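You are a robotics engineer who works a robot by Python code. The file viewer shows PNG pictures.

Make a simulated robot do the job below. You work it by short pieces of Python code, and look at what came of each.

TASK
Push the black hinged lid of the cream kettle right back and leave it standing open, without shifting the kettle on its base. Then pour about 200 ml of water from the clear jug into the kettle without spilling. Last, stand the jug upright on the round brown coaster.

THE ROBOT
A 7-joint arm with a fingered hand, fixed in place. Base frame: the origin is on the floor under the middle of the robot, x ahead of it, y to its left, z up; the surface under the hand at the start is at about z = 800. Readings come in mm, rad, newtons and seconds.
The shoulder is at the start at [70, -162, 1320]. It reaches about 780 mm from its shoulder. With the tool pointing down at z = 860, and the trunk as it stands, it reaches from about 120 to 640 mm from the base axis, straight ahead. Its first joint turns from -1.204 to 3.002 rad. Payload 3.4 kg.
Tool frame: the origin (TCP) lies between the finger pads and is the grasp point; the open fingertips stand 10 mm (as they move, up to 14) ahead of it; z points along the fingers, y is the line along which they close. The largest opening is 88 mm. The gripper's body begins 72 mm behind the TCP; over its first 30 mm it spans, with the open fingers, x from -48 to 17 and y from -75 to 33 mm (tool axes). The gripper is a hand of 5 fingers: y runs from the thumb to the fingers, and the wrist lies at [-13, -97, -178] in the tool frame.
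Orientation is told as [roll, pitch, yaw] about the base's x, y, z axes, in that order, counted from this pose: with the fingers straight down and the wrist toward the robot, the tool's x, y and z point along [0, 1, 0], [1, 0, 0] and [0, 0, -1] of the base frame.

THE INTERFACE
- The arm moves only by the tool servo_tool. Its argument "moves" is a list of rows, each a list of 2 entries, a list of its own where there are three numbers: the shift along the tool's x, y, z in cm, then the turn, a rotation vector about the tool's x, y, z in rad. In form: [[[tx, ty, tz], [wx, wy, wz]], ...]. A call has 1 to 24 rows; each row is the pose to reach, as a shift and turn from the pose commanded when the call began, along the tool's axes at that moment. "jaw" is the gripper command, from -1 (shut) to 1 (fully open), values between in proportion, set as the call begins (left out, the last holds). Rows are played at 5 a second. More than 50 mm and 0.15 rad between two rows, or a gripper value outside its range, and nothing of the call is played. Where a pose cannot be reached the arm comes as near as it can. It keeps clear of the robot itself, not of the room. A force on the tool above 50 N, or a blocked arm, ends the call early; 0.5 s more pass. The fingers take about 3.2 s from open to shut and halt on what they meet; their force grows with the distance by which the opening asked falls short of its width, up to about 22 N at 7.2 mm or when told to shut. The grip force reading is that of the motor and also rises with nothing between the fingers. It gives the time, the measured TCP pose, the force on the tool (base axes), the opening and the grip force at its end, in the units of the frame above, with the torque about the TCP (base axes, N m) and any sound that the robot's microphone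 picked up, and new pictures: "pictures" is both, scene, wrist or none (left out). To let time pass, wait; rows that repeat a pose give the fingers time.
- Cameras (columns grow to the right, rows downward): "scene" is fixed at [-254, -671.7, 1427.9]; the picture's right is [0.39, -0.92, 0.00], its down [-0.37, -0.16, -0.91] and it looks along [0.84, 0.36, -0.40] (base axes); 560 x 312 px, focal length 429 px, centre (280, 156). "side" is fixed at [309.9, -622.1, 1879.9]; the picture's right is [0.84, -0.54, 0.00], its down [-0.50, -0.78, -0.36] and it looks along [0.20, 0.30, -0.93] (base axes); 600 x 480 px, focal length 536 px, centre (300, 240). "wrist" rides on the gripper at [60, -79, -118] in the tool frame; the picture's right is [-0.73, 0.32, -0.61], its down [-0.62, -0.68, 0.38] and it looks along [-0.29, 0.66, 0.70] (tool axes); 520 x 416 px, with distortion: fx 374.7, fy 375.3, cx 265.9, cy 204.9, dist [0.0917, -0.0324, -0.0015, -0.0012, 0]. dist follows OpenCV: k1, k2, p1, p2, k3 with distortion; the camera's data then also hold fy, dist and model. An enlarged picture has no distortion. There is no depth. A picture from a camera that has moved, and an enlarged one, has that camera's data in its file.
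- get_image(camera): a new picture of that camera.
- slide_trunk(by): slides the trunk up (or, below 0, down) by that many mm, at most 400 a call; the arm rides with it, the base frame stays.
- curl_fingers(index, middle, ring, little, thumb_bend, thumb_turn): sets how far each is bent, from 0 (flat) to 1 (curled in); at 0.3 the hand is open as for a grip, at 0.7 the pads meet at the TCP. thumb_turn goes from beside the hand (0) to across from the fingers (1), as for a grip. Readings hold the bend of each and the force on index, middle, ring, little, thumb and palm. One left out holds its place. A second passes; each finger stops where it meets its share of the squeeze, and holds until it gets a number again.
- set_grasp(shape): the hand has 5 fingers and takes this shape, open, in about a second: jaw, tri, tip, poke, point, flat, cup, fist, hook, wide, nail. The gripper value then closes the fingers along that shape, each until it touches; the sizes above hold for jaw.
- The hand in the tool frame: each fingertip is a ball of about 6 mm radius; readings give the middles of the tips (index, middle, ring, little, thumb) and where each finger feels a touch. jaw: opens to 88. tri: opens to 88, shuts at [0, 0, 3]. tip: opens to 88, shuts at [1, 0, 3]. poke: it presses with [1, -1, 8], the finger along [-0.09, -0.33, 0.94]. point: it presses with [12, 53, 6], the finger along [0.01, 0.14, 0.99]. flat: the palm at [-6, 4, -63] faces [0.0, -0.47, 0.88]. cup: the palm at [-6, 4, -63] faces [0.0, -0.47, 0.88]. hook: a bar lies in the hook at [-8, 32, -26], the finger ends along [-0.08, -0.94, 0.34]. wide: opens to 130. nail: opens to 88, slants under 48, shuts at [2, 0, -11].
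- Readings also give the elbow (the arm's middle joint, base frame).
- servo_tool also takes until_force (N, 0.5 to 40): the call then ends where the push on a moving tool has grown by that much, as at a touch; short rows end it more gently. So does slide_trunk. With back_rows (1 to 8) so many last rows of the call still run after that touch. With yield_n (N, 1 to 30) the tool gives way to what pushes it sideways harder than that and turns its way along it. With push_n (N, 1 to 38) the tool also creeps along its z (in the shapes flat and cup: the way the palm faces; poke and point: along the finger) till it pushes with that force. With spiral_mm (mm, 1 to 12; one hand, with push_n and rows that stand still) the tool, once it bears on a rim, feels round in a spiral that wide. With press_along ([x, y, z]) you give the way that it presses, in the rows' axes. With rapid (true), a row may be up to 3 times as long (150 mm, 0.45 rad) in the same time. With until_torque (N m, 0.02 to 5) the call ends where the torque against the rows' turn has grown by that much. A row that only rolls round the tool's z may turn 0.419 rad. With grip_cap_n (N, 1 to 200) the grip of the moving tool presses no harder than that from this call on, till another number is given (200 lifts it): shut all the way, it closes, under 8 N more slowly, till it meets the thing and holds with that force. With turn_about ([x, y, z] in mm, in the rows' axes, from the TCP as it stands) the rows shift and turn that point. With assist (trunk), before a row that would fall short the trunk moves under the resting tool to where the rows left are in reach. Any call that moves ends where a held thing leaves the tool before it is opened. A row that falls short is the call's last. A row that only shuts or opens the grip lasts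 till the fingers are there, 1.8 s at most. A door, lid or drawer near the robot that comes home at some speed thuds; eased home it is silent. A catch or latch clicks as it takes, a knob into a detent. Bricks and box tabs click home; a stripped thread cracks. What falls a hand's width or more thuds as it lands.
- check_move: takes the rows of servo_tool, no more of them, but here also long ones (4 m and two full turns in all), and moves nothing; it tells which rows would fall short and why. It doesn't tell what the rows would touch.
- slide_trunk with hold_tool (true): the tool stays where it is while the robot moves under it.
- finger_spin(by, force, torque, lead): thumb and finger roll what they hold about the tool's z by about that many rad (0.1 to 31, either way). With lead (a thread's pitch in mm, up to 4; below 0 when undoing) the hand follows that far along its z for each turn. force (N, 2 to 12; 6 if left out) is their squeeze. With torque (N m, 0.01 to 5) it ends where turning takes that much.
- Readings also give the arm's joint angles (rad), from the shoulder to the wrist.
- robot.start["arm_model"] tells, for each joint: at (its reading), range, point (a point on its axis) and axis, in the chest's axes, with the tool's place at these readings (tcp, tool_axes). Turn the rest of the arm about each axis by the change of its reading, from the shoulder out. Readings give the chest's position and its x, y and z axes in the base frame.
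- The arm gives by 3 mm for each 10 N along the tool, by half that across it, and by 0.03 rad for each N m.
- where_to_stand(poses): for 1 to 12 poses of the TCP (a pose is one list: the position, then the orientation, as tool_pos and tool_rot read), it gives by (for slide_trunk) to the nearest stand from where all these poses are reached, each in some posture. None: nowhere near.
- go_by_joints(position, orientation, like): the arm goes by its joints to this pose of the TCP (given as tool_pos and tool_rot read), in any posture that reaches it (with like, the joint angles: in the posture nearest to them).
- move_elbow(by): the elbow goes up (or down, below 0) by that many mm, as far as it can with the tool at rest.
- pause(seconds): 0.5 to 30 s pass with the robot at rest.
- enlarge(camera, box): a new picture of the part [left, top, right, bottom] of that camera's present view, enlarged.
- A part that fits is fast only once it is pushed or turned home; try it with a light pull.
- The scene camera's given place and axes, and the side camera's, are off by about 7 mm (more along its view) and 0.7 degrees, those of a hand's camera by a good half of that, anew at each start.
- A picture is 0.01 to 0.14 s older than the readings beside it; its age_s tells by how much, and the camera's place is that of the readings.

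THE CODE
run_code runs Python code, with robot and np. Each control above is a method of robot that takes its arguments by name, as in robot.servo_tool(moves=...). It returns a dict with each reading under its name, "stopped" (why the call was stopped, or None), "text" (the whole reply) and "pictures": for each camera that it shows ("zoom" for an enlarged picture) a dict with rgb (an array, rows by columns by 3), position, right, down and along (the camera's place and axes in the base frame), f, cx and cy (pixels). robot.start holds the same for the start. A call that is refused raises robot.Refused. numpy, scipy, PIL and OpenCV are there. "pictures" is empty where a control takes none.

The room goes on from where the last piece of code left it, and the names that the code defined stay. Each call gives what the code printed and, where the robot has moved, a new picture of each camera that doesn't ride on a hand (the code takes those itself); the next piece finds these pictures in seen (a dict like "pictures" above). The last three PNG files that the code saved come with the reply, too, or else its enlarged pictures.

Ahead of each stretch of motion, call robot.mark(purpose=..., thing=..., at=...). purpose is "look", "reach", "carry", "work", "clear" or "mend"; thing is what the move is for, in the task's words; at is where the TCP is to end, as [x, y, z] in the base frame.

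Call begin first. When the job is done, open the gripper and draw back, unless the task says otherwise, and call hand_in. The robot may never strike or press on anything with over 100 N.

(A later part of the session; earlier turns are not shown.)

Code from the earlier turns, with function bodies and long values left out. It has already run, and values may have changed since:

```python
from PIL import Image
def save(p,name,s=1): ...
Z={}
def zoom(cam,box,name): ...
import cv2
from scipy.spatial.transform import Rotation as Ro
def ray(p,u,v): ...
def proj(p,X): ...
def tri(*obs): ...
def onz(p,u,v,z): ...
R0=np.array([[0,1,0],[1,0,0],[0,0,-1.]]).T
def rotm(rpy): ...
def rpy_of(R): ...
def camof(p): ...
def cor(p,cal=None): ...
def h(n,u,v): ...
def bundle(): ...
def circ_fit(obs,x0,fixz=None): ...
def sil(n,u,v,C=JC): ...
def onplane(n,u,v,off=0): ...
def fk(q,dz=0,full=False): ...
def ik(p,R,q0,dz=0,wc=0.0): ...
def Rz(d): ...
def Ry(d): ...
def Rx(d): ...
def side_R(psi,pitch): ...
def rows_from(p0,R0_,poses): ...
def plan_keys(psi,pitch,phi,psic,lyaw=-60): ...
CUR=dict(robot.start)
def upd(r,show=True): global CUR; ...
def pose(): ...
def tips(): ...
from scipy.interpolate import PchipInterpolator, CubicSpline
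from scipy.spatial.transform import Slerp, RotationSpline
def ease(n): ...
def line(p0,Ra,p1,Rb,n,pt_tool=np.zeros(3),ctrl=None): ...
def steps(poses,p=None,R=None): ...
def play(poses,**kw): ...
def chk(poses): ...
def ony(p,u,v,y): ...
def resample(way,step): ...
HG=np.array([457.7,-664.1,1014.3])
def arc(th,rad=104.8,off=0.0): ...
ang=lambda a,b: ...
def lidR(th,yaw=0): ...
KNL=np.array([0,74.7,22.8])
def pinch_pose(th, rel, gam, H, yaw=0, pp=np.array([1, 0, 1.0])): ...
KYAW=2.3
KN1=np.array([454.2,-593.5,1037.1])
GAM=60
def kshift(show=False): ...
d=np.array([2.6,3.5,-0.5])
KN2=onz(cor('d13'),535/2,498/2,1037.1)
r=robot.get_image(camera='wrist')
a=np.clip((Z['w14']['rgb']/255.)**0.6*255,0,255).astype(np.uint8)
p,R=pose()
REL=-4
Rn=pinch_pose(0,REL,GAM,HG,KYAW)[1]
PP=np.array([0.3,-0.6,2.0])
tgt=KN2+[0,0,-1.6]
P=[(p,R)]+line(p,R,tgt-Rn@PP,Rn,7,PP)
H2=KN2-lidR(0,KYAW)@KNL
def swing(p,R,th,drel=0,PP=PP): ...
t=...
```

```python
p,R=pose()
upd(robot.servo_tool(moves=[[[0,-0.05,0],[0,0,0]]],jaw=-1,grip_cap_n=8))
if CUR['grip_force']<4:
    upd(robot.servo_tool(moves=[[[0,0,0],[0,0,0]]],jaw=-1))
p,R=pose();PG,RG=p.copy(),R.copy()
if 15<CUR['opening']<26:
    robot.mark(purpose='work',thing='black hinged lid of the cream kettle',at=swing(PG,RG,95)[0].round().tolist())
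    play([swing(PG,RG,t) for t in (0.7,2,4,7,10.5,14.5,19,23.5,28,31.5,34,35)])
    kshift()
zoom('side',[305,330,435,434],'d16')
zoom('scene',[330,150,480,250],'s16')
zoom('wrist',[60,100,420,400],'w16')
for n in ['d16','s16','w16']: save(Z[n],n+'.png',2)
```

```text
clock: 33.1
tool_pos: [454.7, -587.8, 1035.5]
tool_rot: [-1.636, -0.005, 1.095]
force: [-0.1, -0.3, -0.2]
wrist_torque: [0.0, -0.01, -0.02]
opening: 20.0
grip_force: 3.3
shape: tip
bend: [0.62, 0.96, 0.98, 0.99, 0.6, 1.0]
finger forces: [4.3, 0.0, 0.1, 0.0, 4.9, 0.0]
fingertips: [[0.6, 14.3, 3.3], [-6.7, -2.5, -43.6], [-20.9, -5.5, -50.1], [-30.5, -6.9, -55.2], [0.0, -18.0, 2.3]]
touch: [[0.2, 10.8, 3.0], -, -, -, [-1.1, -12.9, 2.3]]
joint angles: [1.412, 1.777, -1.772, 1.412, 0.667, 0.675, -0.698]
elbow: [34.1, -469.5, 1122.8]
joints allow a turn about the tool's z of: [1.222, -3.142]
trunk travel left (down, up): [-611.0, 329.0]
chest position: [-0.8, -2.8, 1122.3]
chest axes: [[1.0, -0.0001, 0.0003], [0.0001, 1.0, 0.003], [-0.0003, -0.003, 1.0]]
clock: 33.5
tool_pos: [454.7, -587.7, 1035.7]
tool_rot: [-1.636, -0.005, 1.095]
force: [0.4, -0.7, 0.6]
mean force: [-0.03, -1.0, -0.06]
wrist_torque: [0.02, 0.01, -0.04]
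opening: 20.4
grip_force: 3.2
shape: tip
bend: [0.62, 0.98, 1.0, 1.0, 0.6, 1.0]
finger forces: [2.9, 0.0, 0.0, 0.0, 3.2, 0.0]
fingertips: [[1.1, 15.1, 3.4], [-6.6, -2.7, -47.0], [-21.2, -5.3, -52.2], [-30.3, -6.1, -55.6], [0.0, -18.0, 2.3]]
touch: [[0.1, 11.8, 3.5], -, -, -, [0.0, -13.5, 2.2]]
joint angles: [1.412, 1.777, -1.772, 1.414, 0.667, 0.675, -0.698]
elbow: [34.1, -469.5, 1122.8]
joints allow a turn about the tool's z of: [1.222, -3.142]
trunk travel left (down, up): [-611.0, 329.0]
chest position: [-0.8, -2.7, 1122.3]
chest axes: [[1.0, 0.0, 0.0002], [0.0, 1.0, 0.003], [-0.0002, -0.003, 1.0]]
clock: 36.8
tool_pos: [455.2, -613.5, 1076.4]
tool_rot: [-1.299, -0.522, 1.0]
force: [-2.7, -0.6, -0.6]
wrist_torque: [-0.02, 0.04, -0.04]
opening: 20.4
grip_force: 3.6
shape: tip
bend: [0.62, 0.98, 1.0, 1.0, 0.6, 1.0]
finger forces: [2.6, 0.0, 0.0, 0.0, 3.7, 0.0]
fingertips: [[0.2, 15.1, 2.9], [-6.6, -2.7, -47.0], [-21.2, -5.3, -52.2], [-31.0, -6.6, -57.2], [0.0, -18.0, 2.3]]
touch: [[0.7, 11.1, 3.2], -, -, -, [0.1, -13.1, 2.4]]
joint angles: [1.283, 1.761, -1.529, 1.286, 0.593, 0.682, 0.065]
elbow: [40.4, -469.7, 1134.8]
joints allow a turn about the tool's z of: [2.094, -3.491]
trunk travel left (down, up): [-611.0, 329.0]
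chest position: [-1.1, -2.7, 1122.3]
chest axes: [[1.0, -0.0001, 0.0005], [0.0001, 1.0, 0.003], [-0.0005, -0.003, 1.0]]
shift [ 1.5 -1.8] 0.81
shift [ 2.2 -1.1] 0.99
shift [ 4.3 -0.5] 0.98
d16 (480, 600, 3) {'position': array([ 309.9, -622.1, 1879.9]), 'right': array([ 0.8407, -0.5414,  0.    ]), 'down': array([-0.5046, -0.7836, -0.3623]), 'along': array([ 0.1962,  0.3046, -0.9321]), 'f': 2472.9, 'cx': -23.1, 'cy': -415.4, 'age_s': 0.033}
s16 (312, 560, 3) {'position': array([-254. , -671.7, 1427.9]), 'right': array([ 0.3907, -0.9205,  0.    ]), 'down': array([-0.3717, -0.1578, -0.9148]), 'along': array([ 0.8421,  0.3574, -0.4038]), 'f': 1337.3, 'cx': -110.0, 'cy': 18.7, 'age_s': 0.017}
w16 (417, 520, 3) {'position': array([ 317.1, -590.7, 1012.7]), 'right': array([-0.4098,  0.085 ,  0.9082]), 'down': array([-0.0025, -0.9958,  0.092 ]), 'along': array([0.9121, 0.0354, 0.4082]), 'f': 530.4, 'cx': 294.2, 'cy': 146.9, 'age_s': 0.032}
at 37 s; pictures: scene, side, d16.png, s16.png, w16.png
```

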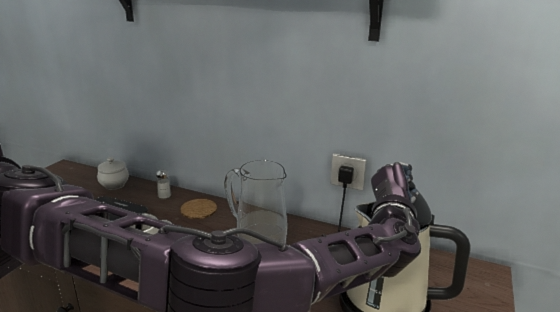

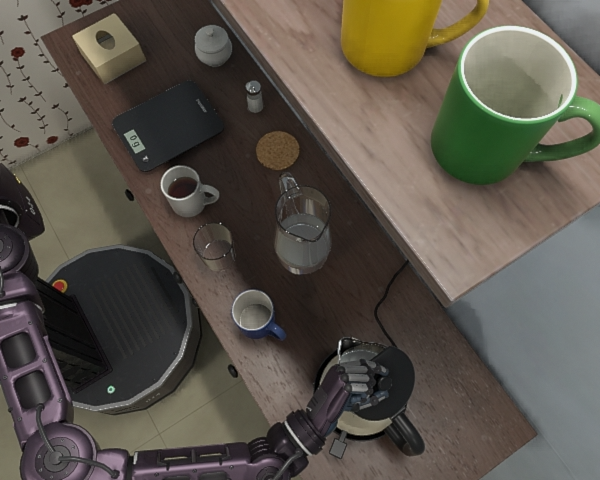

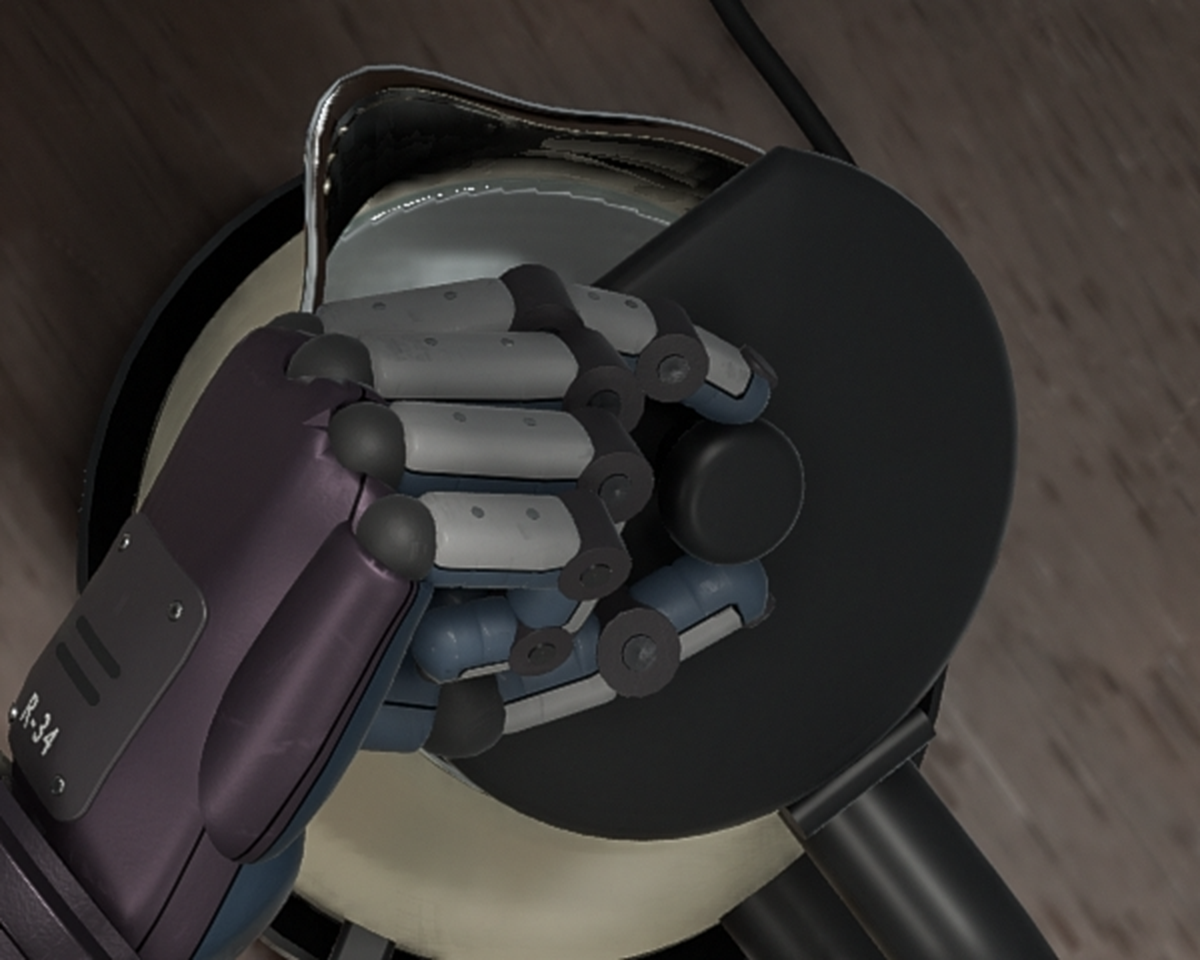

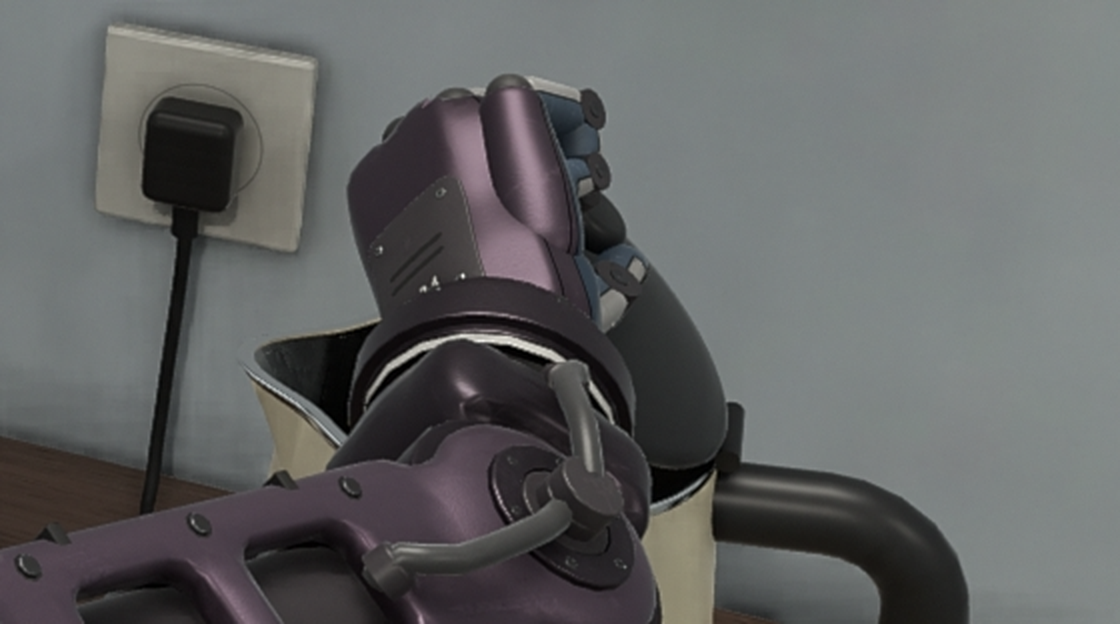

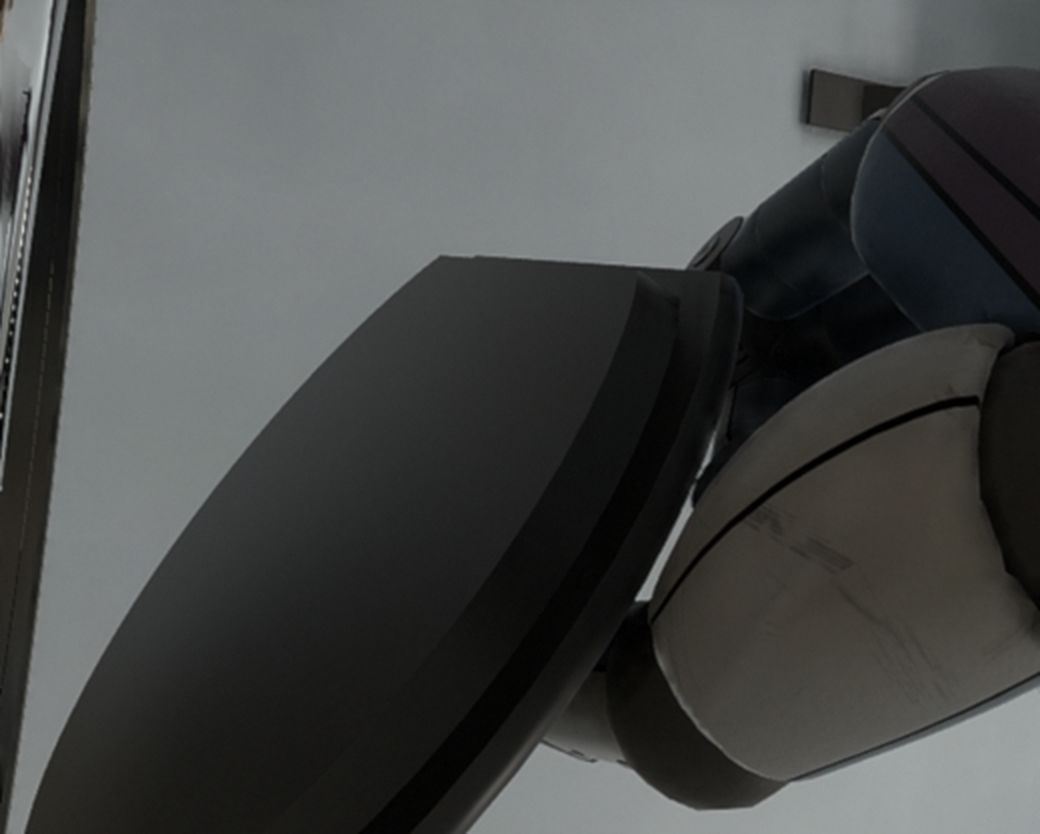

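```python
p,R=pose();pn,Rn_=swing(PG,RG,35);print(p-pn)
ths=35+60*ease(16)
P=[swing(PG,RG,t,-2*(t-35)/60) for t in ths]
P=[(a+np.array([-0.9,0,0])*min(1,(i+1)/3),b) for i,(a,b) in enumerate(P)]
rows=rows_from(pn,Rn_,P)
t=robot.check_move(moves=rows)['text'];print(t)
if t.startswith('every'):
    upd(robot.servo_tool(moves=rows,until_force=3.5))
    kshift()
zoom('side',[325,340,455,444],'d17')
zoom('scene',[330,140,490,250],'s17')
zoom('wrist',[60,100,420,400],'w17')
for n in ['d17','s17','w17']: save(Z[n],n+'.png',2)
```

```text
[-0.5538  0.4384  0.2155]
every row is in reach
fingertips at the last pose, as now bent (base frame): [[468.0, -693.0, 1101.0], [416.0, -698.0, 1110.0], [409.0, -712.0, 1111.0], [404.0, -721.0, 1112.0], [452.0, -691.0, 1073.0]]
clock: 41.0
tool_pos: [458.7, -692.4, 1089.1]
tool_rot: [0.056, -1.049, -0.096]
force: [-0.5, -0.5, 0.2]
wrist_torque: [-0.02, 0.02, -0.03]
opening: 8.7
grip_force: 0.1
shape: tip
bend: [0.65, 0.93, 0.95, 0.96, 0.67, 1.0]
finger forces: [0.0, 0.1, 0.1, 0.1, 0.1, 0.0]
fingertips: [[0.4, 10.3, 3.9], [-7.9, -3.2, -40.5], [-21.1, -5.7, -47.2], [-31.1, -6.9, -52.1], [0.2, -10.0, 2.3]]
joint angles: [1.194, 1.496, -1.281, 0.59, 0.279, 0.883, 1.398]
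elbow: [118.5, -467.4, 1112.3]
joints allow a turn about the tool's z of: [0.698, 0.0]
trunk travel left (down, up): [-610.0, 330.0]
chest position: [-0.4, -2.9, 1122.3]
chest axes: [[1.0, 0.0, -0.0001], [0.0, 1.0, 0.0031], [0.0001, -0.0031, 1.0]]
stopped in row 16: the held thing left the tool; the commanded pose is now the measured one
shift [-1. -4.] 0.52
shift [ 2.5 -1.3] 0.9
shift [-5.6 -3.1] 0.46
d17 (480, 600, 3) {'position': array([ 309.9, -622.1, 1879.9]), 'right': array([ 0.8407, -0.5414,  0.    ]), 'down': array([-0.5046, -0.7836, -0.3623]), 'along': array([ 0.1962,  0.3046, -0.9321]), 'f': 2472.9, 'cx': -115.4, 'cy': -461.5, 'age_s': 0.017}
s17 (312, 560, 3) {'position': array([-254. , -671.7, 1427.9]), 'right': array([ 0.3907, -0.9205,  0.    ]), 'down': array([-0.3717, -0.1578, -0.9148]), 'along': array([ 0.8421,  0.3574, -0.4038]), 'f': 1215.7, 'cx': -88.7, 'cy': 45.4, 'age_s': 0.034}
w17 (417, 520, 3) {'position': array([ 321.2, -625.1, 1081.4]), 'right': array([-0.4019, -0.7225,  0.5626]), 'down': array([-0.0355, -0.6016, -0.7979]), 'along': array([ 0.915 , -0.3407,  0.2162]), 'f': 530.4, 'cx': 294.2, 'cy': 146.9, 'age_s': 0.049}
at 41 s; pictures: scene, side, d17.png, s17.png, w17.png
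```

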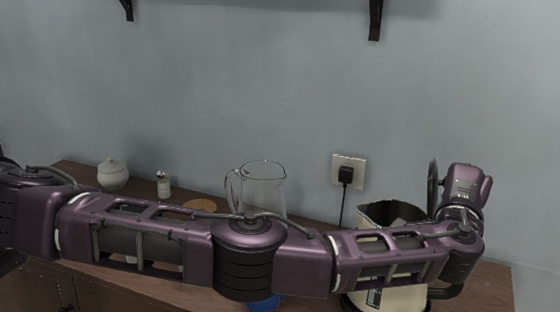

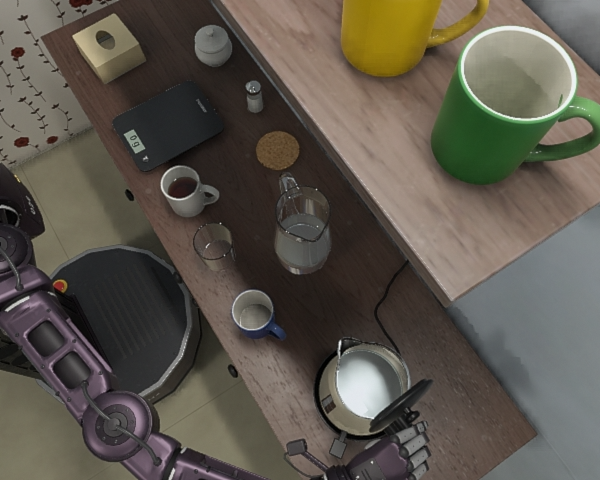

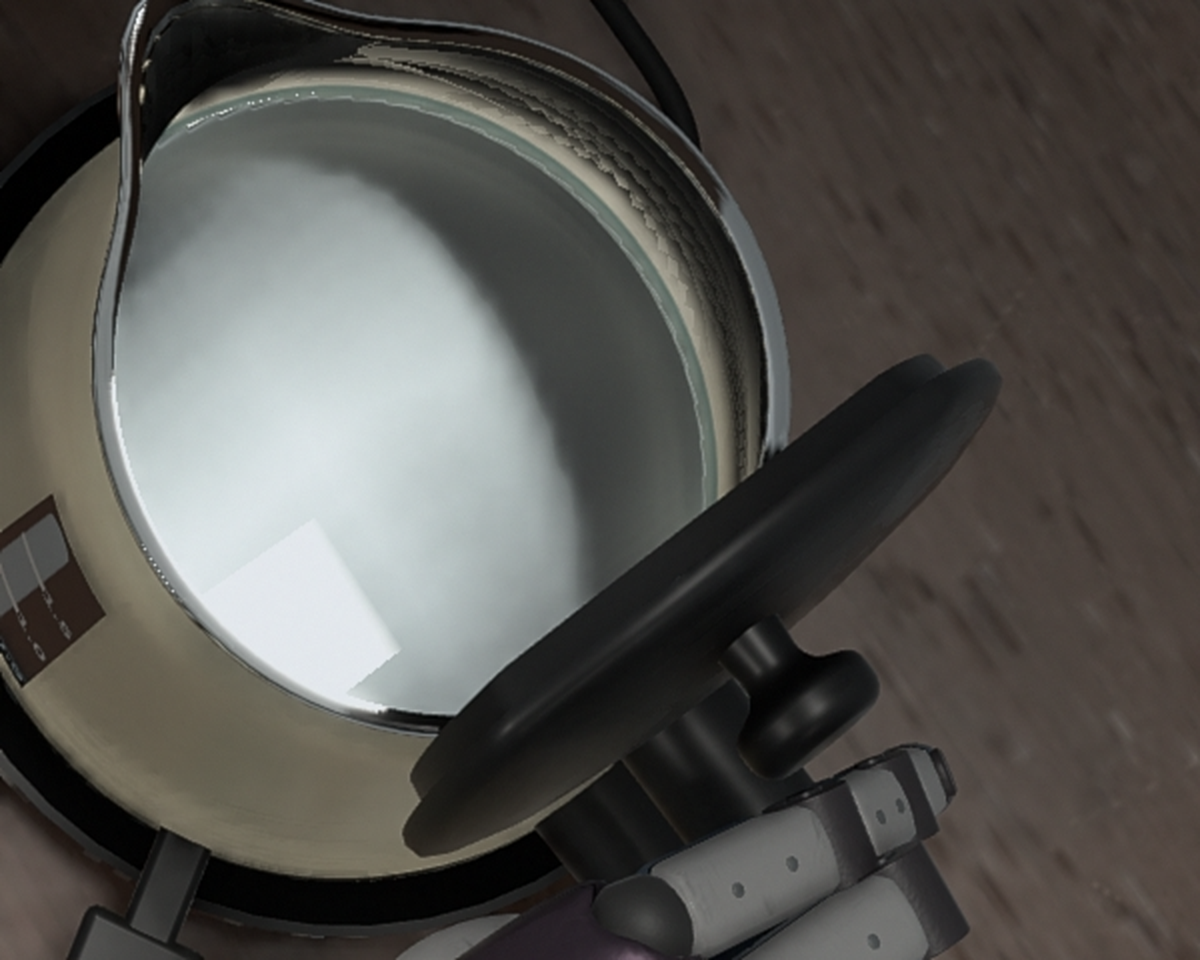

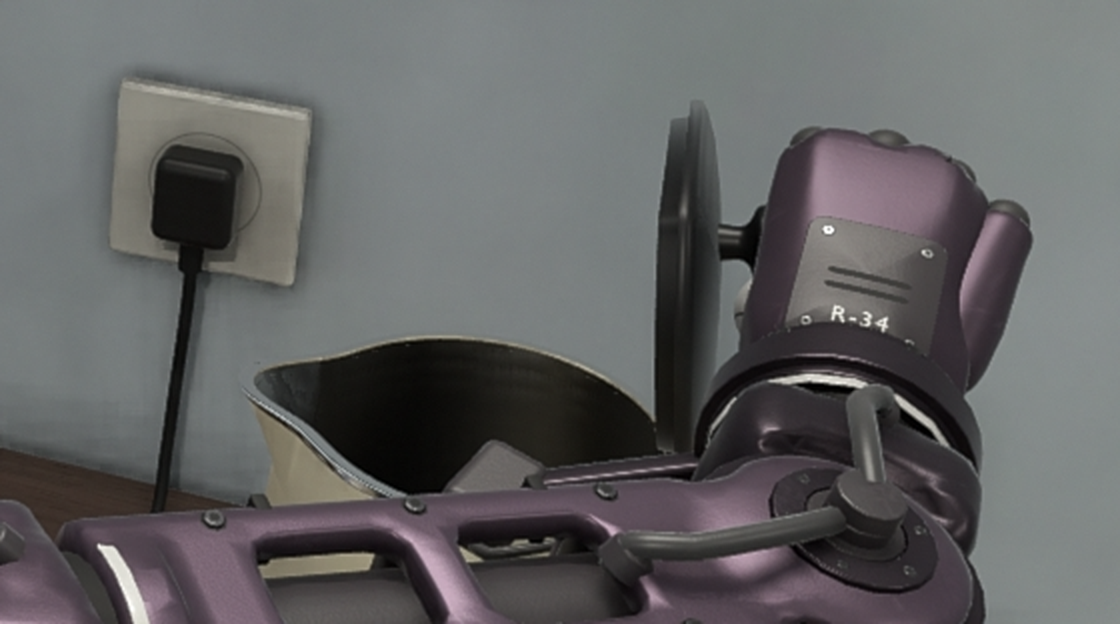

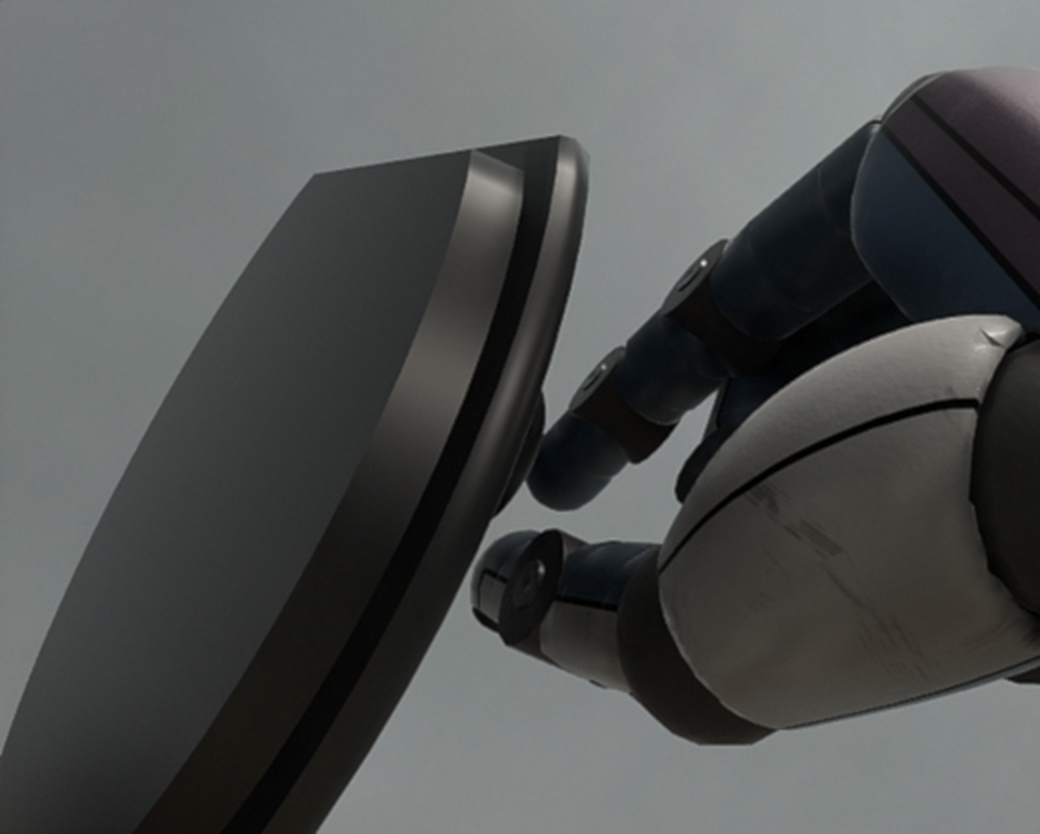

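```python
def lid_angle(X,loc):
    v=Rz(-KYAW)@(np.array(X)-H2)
    return np.degrees(np.arctan2(v[2],v[1])-np.arctan2(loc[2],loc[1])),np.hypot(v[1],v[2]),np.hypot(loc[1],loc[2]),v[0]
X,e=tri((cor('d17'),812/2,715/2),(cor('s17'),768/2,241/2));print(X,e,lid_angle(X,KNL))
def lid_pts(th,H=None):
    H=H2 if H is None else H
    a=np.radians(np.linspace(135,405,60))
    ring=np.stack([59.4*np.cos(a),61.8+59.4*np.sin(a),0*a],1)
    return np.vstack([ring,KNL])@lidR(th,KYAW).T+H
def overlay(n,pts,name,s=2,col=(255,0,0),gamma=0.7):
    a=((Z[n]['rgb']/255.)**gamma*255).astype(np.uint8);a=cv2.resize(a,None,fx=s,fy=s,interpolation=cv2.INTER_CUBIC)
    for u,v in proj(cor(n),pts)*s:
        if abs(u)<5000 and abs(v)<5000: cv2.circle(a,(int(u),int(v)),2,col,-1)
    Image.fromarray(a).save(name)
for th in (80,82,84,86,88): print(th,proj(cor('d17'),lid_pts(th)[-1])*2)
th=lid_angle(X,KNL)[0]
overlay('d17',lid_pts(th),'o1.png');overlay('w17',lid_pts(th),'o2.png')
zoom('side',[295,320,455,470],'dk17')
save(np.hstack([Z['dk']['rgb'],Z['dk17']['rgb']]),'a.png',1.5)
print('rim outer',circ_fit([('d17',[(92,370),(110,510),(170,610),(260,685),(380,728),(788,400),(772,280),(715,165),(620,78)])],[456,-602,1011,58],1011))
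print('rim inner',circ_fit([('d17',[(116,370),(132,500),(188,595),(272,664),(384,706),(766,400),(750,285),(697,180),(608,98)])],[456,-602,1011,58],1011))
```

```text
[ 460.3 -676.7 1092.2] [0.4, 0.4] (np.float64(81.65674242502938), np.float64(78.79209350675231), np.float64(78.10204862870116), np.float64(1.328746221736165))
80 [[793.6748 704.8144]]
82 [[804.5099 720.2086]]
84 [[815.1758 735.5675]]
86 [[825.6553 750.8667]]
88 [[835.9316 766.0818]]
dk17 (480, 600, 3) {'position': array([ 309.9, -622.1, 1879.9]), 'right': array([ 0.8407, -0.5414,  0.    ]), 'down': array([-0.5046, -0.7836, -0.3623]), 'along': array([ 0.1962,  0.3046, -0.9321]), 'f': 1714.6, 'cx': 60.0, 'cy': -256.0, 'age_s': 0.017}
rim outer (array([ 456. , -602.3, 1011. ,   60.5]), array([-1.3,  0.7,  0.9,  0.3, -0.8, -0.4,  0. ,  0.5,  0.1,  0. ]))
rim inner (array([ 456. , -602.7, 1011. ,   56.5]), array([-1.2,  0.7,  0.9,  0.1, -0.6, -0.3,  0. ,  0.4,  0.1,  0. ]))
at 41 s; pictures: o2.png, dk17.png, a.png
```

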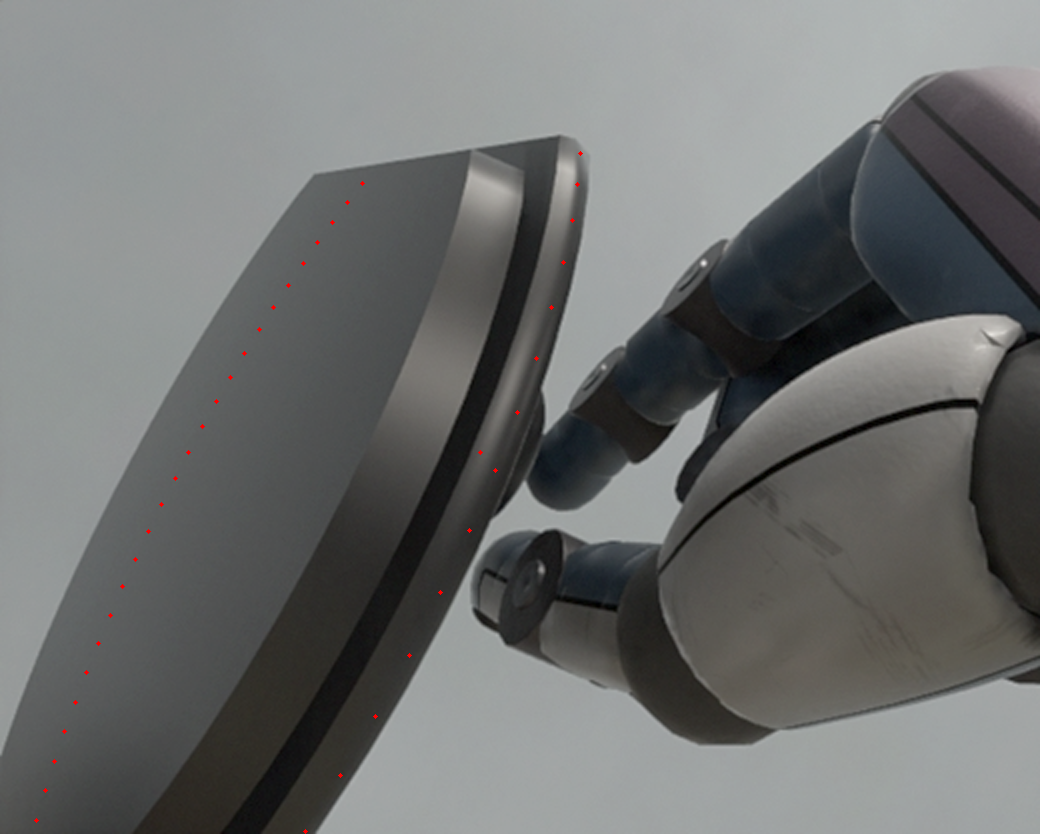

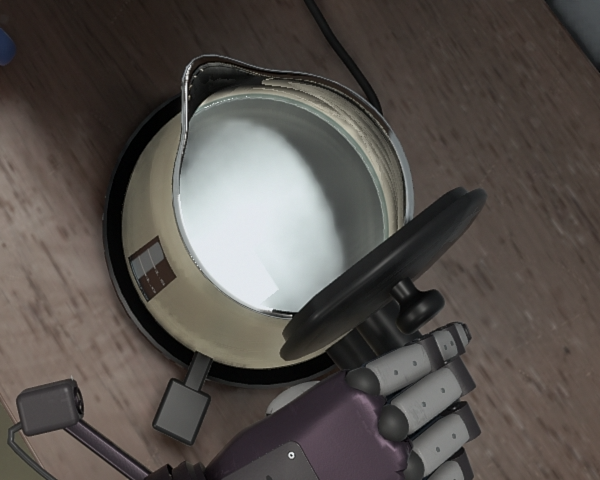

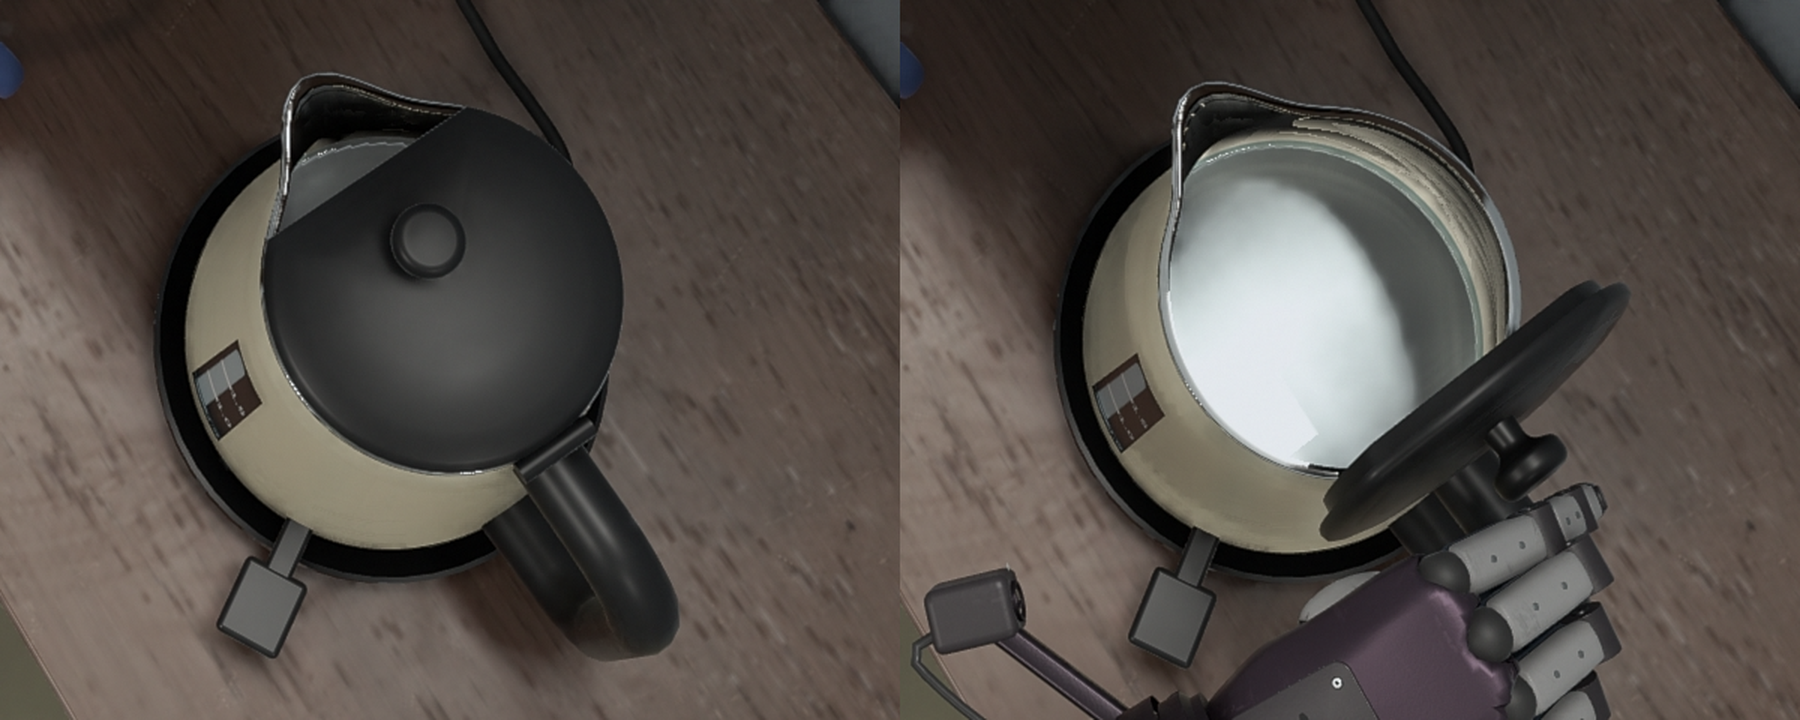

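```python
KC=np.array([456.0,-602.5])
HS_TIP=np.array([[10,14,-55,9],[5,34,-25,7],[2,43,-11,7],[0,49,2,7],[0,-50,1,7],[0,-50,-16,8],[-1,-45,-45,10],[0,-35,-75,14],[-8,15,-20,8],[-22,12,-25,8],[-35,10,-35,8],[-42,22,-58,8],[-8,-2,-24,8],[10,-10,-75,12],[65,-85,-125,22],[0,0,3,12]],float)
def d_lid(X,th=81.7):
    v=(X-H2)@lidR(th,KYAW)
    rr=np.maximum(np.maximum(np.hypot(v[:,0],v[:,1]-61.8)-59.4,v[:,1]-104.5),0)
    zz=np.maximum(np.maximum(v[:,2]-7,-9-v[:,2]),0)
    kr=np.maximum(np.hypot(v[:,0],v[:,1]-74.7)-12,0);kz=np.maximum(np.abs(v[:,2]-17)-11,0)
    return np.minimum(np.hypot(rr,zz),np.hypot(kr,kz))
def d_kettle(X):
    r=np.hypot(*(X[:,:2]-KC).T);rad=np.interp(X[:,2],[800,830,1011],[93,82,61])
    d=np.hypot(np.maximum(r-rad,0),np.maximum(X[:,2]-1012,0))
    return np.minimum(d,np.linalg.norm(X-[453,-534,1000],axis=1)-15)
def spl(keys,n,tk=None):
    ps=np.array([k[0] for k in keys]);Rs=Ro.from_matrix([k[1] for k in keys])
    if tk is None:
        d=np.linalg.norm(np.diff(ps,axis=0),axis=1)+150*np.array([(Rs[i].inv()*Rs[i+1]).magnitude() for i in range(len(ps)-1)])
        tk=np.r_[0,np.cumsum(d)]/d.sum()
    s=np.clip(ease(n),0,1)
    return list(zip(CubicSpline(tk,ps,bc_type='natural')(s),RotationSpline(tk,Rs)(s).as_matrix()))
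p,R=pose()
IT=np.array([0.1,49.5,1.9])
Rq=Rz(-42)@Ry(-42)@R0
tq=np.array([450,-625,1103.])
keys=[(p,R),(p+[-55,0,4],Rz(-3)@Ry(-59)@R0),(np.array([352,-668,1087]),Rz(-12)@Ry(-55)@R0),(np.array([358,-618,1080]),Rz(-28)@Ry(-48)@R0),(tq-Rq@IT,Rq)]
P=spl(keys,14);print(steps(P))
for a,B in [(p,R)]+P:
    X=HS_TIP[:,:3]@B.T+a;dl=d_lid(X)-HS_TIP[:,3];dk=d_kettle(X)-HS_TIP[:,3]
    print(a.round(),dl.min().round(1),dl.argmin(),dk.min().round(1),dk.argmin())
chk(P+[(P[-1][0]+[0,-60,0],Rq)])
```

```text
(np.float64(24.830779745325035), 0.12003871789352571)
[ 459. -692. 1089.] -2.1 15 37.2 4
[ 454. -693. 1090.] -1.9 15 38.6 4
[ 441. -693. 1091.] -0.5 15 43.5 4
[ 421. -693. 1093.] 14.5 15 52.6 4
[ 397. -691. 1093.] 16.2 15 64.3 4
[ 373. -684. 1091.] 20.0 15 75.3 4
[ 355. -671. 1088.] 28.2 3 82.1 4
[ 346. -652. 1085.] 27.9 3 79.3 15
[ 349. -632. 1082.] 23.7 3 71.4 15
[ 360. -616. 1080.] 15.6 3 61.8 15
[ 377. -607. 1077.] 10.6 3 48.9 4
[ 394. -603. 1075.] 11.6 3 34.9 4
[ 408. -601. 1073.] 11.7 3 24.8 4
[ 418. -600. 1072.] 11.4 3 20.0 4
[ 422. -600. 1071.] 11.2 3 18.9 4
every row is in reach
fingertips at the last pose, as now bent (base frame): [[428.0, -663.0, 1076.0], [394.0, -644.0, 1099.0], [380.0, -649.0, 1103.0], [371.0, -654.0, 1106.0], [418.0, -655.0, 1065.0]]
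at 41 s; pictures: scene, side
```

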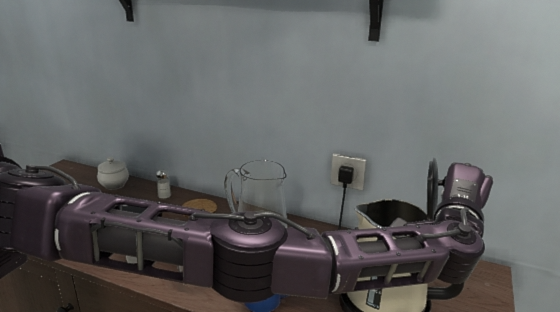

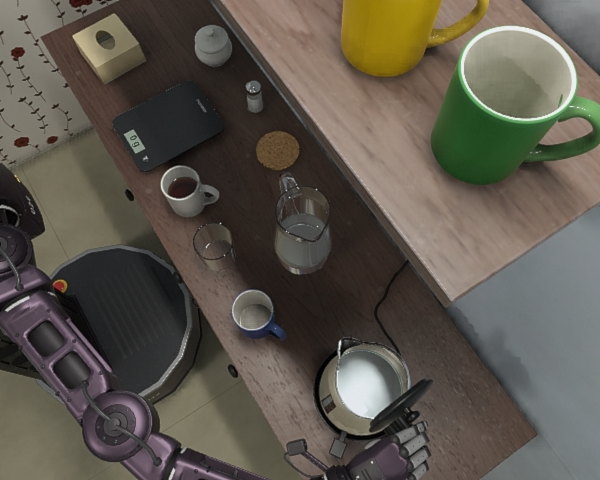

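```python
P=spl(keys,16)
robot.mark(purpose='reach',thing='inner face of the black hinged lid',at=P[-1][0].round().tolist())
play(P,jaw=1);print(tips()[0])
if CUR['opening']>80 and CUR['stopped'] is None:
    p,R=pose()
    robot.mark(purpose='work',thing='black hinged lid of the cream kettle',at=(p+[0,-18,0]).round().tolist())
    ds=[3,5.5]+list(np.arange(7,21.1,1.0))
    play([(p+[0,-d,0],R) for d in ds],until_force=1.5);print(tips()[0])
zoom('side',[325,340,455,444],'d18')
zoom('scene',[330,140,490,250],'s18')
for n in ['d18','s18']: save(Z[n],n+'.png',2)
```

```text
clock: 44.8
tool_pos: [422.6, -597.5, 1073.1]
tool_rot: [0.003, -0.734, -0.734]
force: [-0.1, -0.5, 0.5]
wrist_torque: [0.0, -0.01, -0.02]
opening: 88.1
grip_force: 0.1
shape: tip
bend: [0.3, 0.93, 0.95, 0.96, 0.33, 0.97]
finger forces: [0.0, 0.1, 0.0, 0.0, 0.0, 0.0]
fingertips: [[-0.2, 48.9, 2.2], [-7.9, -3.2, -40.5], [-21.1, -5.7, -47.2], [-31.1, -6.9, -52.1], [0.2, -50.2, 1.0]]
joint angles: [1.967, 1.864, -1.794, 1.925, 0.365, -0.883, 1.157]
elbow: [15.8, -464.2, 1092.9]
joints allow a turn about the tool's z of: [0.524, -0.524]
trunk travel left (down, up): [-610.0, 330.0]
chest position: [-1.1, -3.6, 1124.5]
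chest axes: [[1.0, 0.0, 0.0003], [0.0, 1.0, 0.0027], [-0.0003, -0.0027, 1.0]]
[ 450.5239 -622.9519 1104.2215]
clock: 48.0
tool_pos: [421.4, -613.0, 1071.1]
tool_rot: [0.002, -0.735, -0.732]
force: [0.2, 0.0, 0.3]
wrist_torque: [-0.02, 0.01, 0.0]
opening: 87.6
grip_force: 0.0
shape: tip
bend: [0.3, 0.93, 0.95, 0.96, 0.33, 0.97]
finger forces: [0.6, 0.0, 0.1, 0.0, 0.1, 0.0]
fingertips: [[1.6, 49.5, 2.2], [-7.9, -3.2, -40.5], [-21.1, -5.7, -47.2], [-31.1, -6.9, -52.1], [0.2, -50.2, 1.0]]
touch: [[-4.1, 54.3, 5.0], -, -, -, -]
joint angles: [1.957, 1.864, -1.784, 1.868, 0.384, -0.827, 1.129]
elbow: [16.7, -467.9, 1095.1]
joints allow a turn about the tool's z of: [0.698, -0.524]
trunk travel left (down, up): [-610.0, 330.0]
chest position: [-1.0, -3.5, 1124.5]
chest axes: [[1.0, 0.0, 0.0003], [0.0, 1.0, 0.0026], [-0.0003, -0.0026, 1.0]]
stopped in row 13: the force on the tool changed by as much as was asked; the commanded pose now lies on the row's line, as far along as the tool got
[ 450.8823 -637.3337 1102.6644]
d18 (480, 600, 3) {'position': array([ 309.9, -622.1, 1879.9]), 'right': array([ 0.8407, -0.5414,  0.    ]), 'down': array([-0.5046, -0.7836, -0.3623]), 'along': array([ 0.1962,  0.3046, -0.9321]), 'f': 2472.9, 'cx': -115.4, 'cy': -461.5, 'age_s': 0.044}
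s18 (312, 560, 3) {'position': array([-254. , -671.7, 1427.9]), 'right': array([ 0.3907, -0.9205,  0.    ]), 'down': array([-0.3717, -0.1578, -0.9148]), 'along': array([ 0.8421,  0.3574, -0.4038]), 'f': 1215.7, 'cx': -88.7, 'cy': 45.4, 'age_s': 0.028}
at 48 s; pictures: scene, side, d18.png, s18.png
```

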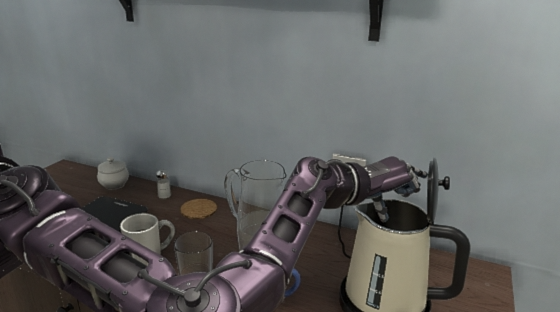

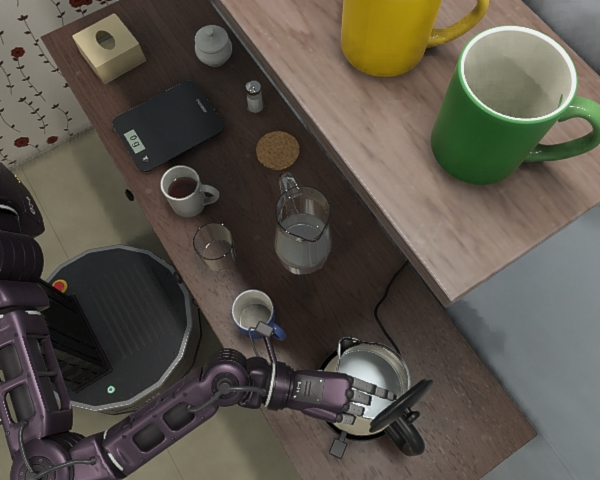

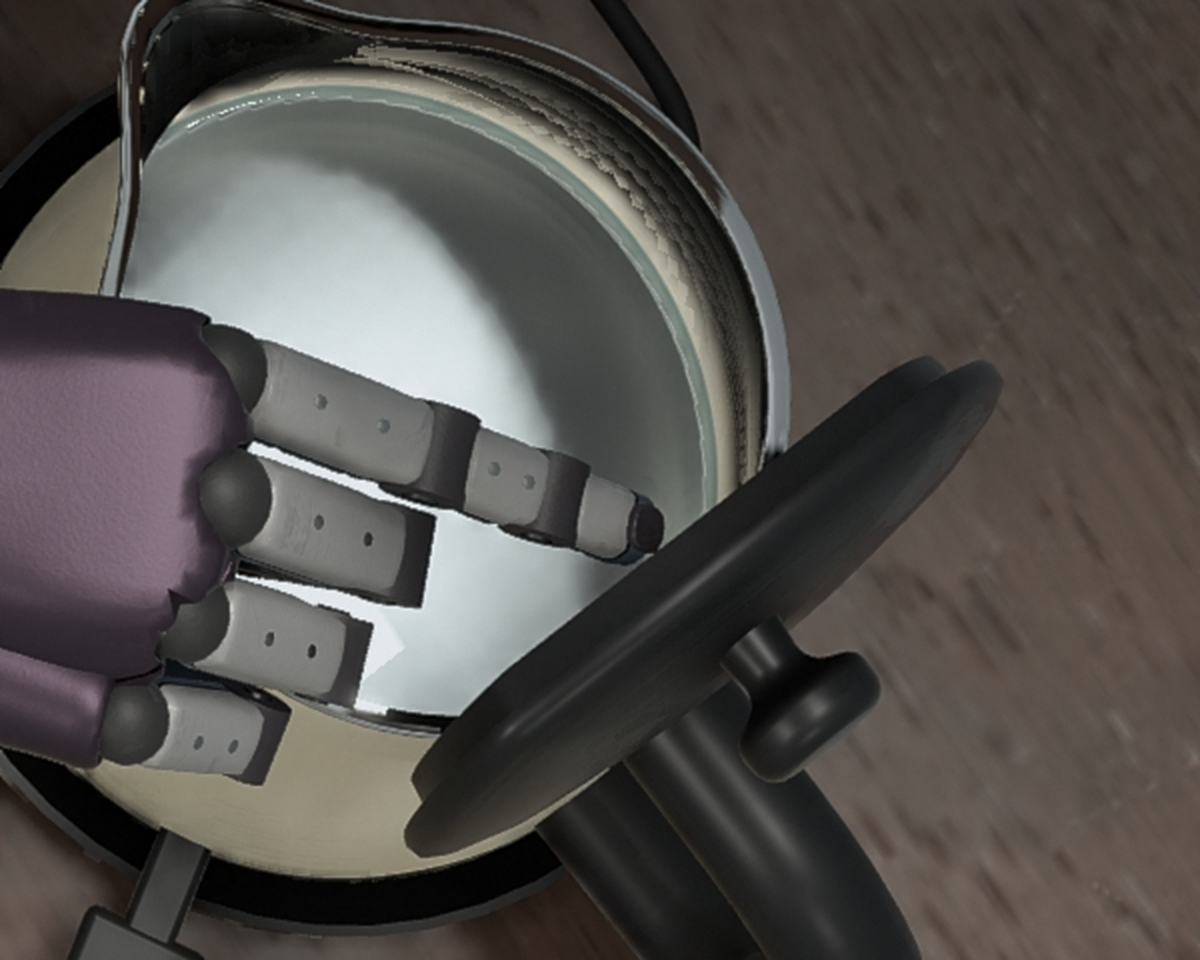

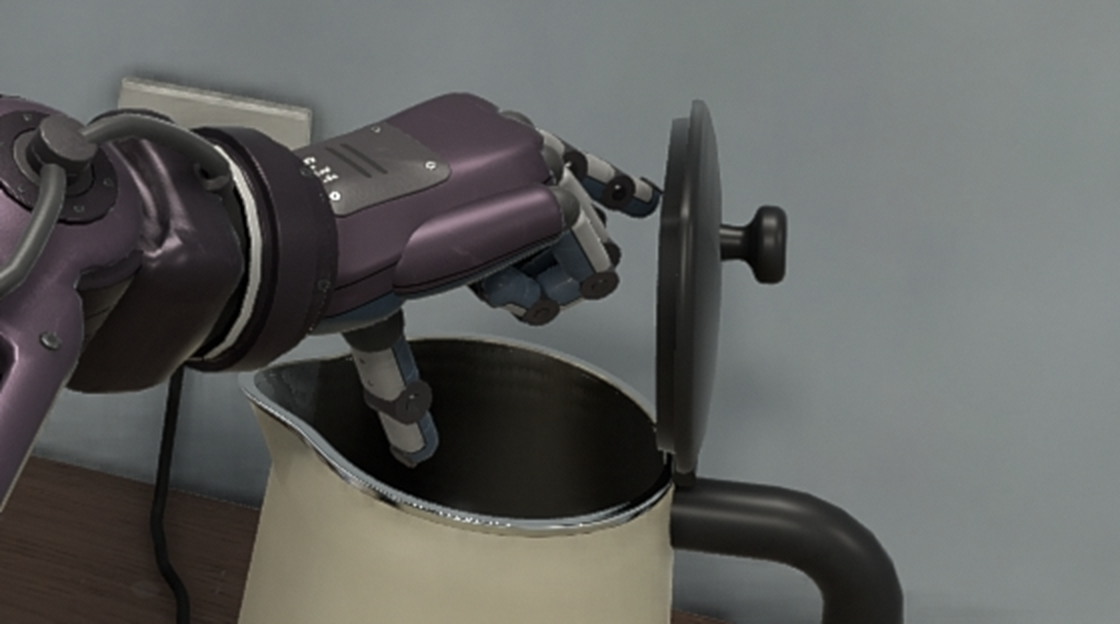

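```python
p,R=pose()
play([(p+[0,-d,0],R) for d in (0.8,1.6,2.5,2.5,2.5,2.5)]);print(tips()[0])
zoom('side',[325,340,455,444],'d19')
def tm(a,b,u,v,hw,sr=25):
    A=cv2.cvtColor(Z[a]['rgb'],cv2.COLOR_RGB2GRAY).astype(np.float32);B=cv2.cvtColor(Z[b]['rgb'],cv2.COLOR_RGB2GRAY).astype(np.float32)
    A=cv2.resize(A,None,fx=4,fy=4,interpolation=cv2.INTER_CUBIC);B=cv2.resize(B,None,fx=4,fy=4,interpolation=cv2.INTER_CUBIC)
    u,v,hw,sr=4*u,4*v,4*hw,4*sr
    m=cv2.matchTemplate(B[v-hw-sr:v+hw+sr,u-hw-sr:u+hw+sr],A[v-hw:v+hw,u-hw:u+hw],cv2.TM_CCOEFF_NORMED)
    _,sc,_,l=cv2.minMaxLoc(m);return (l[0]-sr)/4,(l[1]-sr)/4,round(sc,2)
for b in ('d18','d19'): print(b,'lid',tm('d17',b,475,195,28),'rim',tm('d17',b,345,75,30,10))
save(Z['d19'],'d19.png',2)
```

```text
clock: 49.3
tool_pos: [420.6, -614.7, 1072.9]
tool_rot: [-0.001, -0.733, -0.729]
force: [-0.1, 2.9, -1.7]
mean force: [-0.63, 2.41, -1.26]
wrist_torque: [-0.05, 0.02, 0.08]
opening: 88.0
grip_force: 0.0
shape: tip
bend: [0.31, 0.93, 0.95, 0.96, 0.33, 0.97]
finger forces: [2.8, 0.0, 0.0, 0.1, 0.0, 0.0]
fingertips: [[0.3, 49.4, 2.3], [-7.9, -3.2, -40.5], [-21.1, -5.7, -47.2], [-31.1, -6.9, -52.1], [0.2, -50.2, 1.0]]
touch: [[-3.9, 55.4, 4.7], -, -, -, -]
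joint angles: [1.953, 1.866, -1.78, 1.857, 0.391, -0.813, 1.121]
elbow: [16.7, -467.9, 1095.1]
joints allow a turn about the tool's z of: [0.698, -0.524]
trunk travel left (down, up): [-610.0, 330.0]
chest position: [-1.0, -3.1, 1124.5]
chest axes: [[1.0, 0.0, 0.0003], [0.0, 1.0, 0.0022], [-0.0003, -0.0022, 1.0]]
[ 449.328  -639.9584 1104.2441]
d19 (480, 600, 3) {'position': array([ 309.9, -622.1, 1879.9]), 'right': array([ 0.8407, -0.5414,  0.    ]), 'down': array([-0.5046, -0.7836, -0.3623]), 'along': array([ 0.1962,  0.3046, -0.9321]), 'f': 2472.9, 'cx': -115.4, 'cy': -461.5, 'age_s': 0.032}
d18 lid (0.75, 1.0, 1.0) rim (0.0, 0.0, 0.98)
d19 lid (4.5, 6.0, 0.98) rim (0.5, 1.0, 0.91)
at 49 s; pictures: scene, side, d19.png
```

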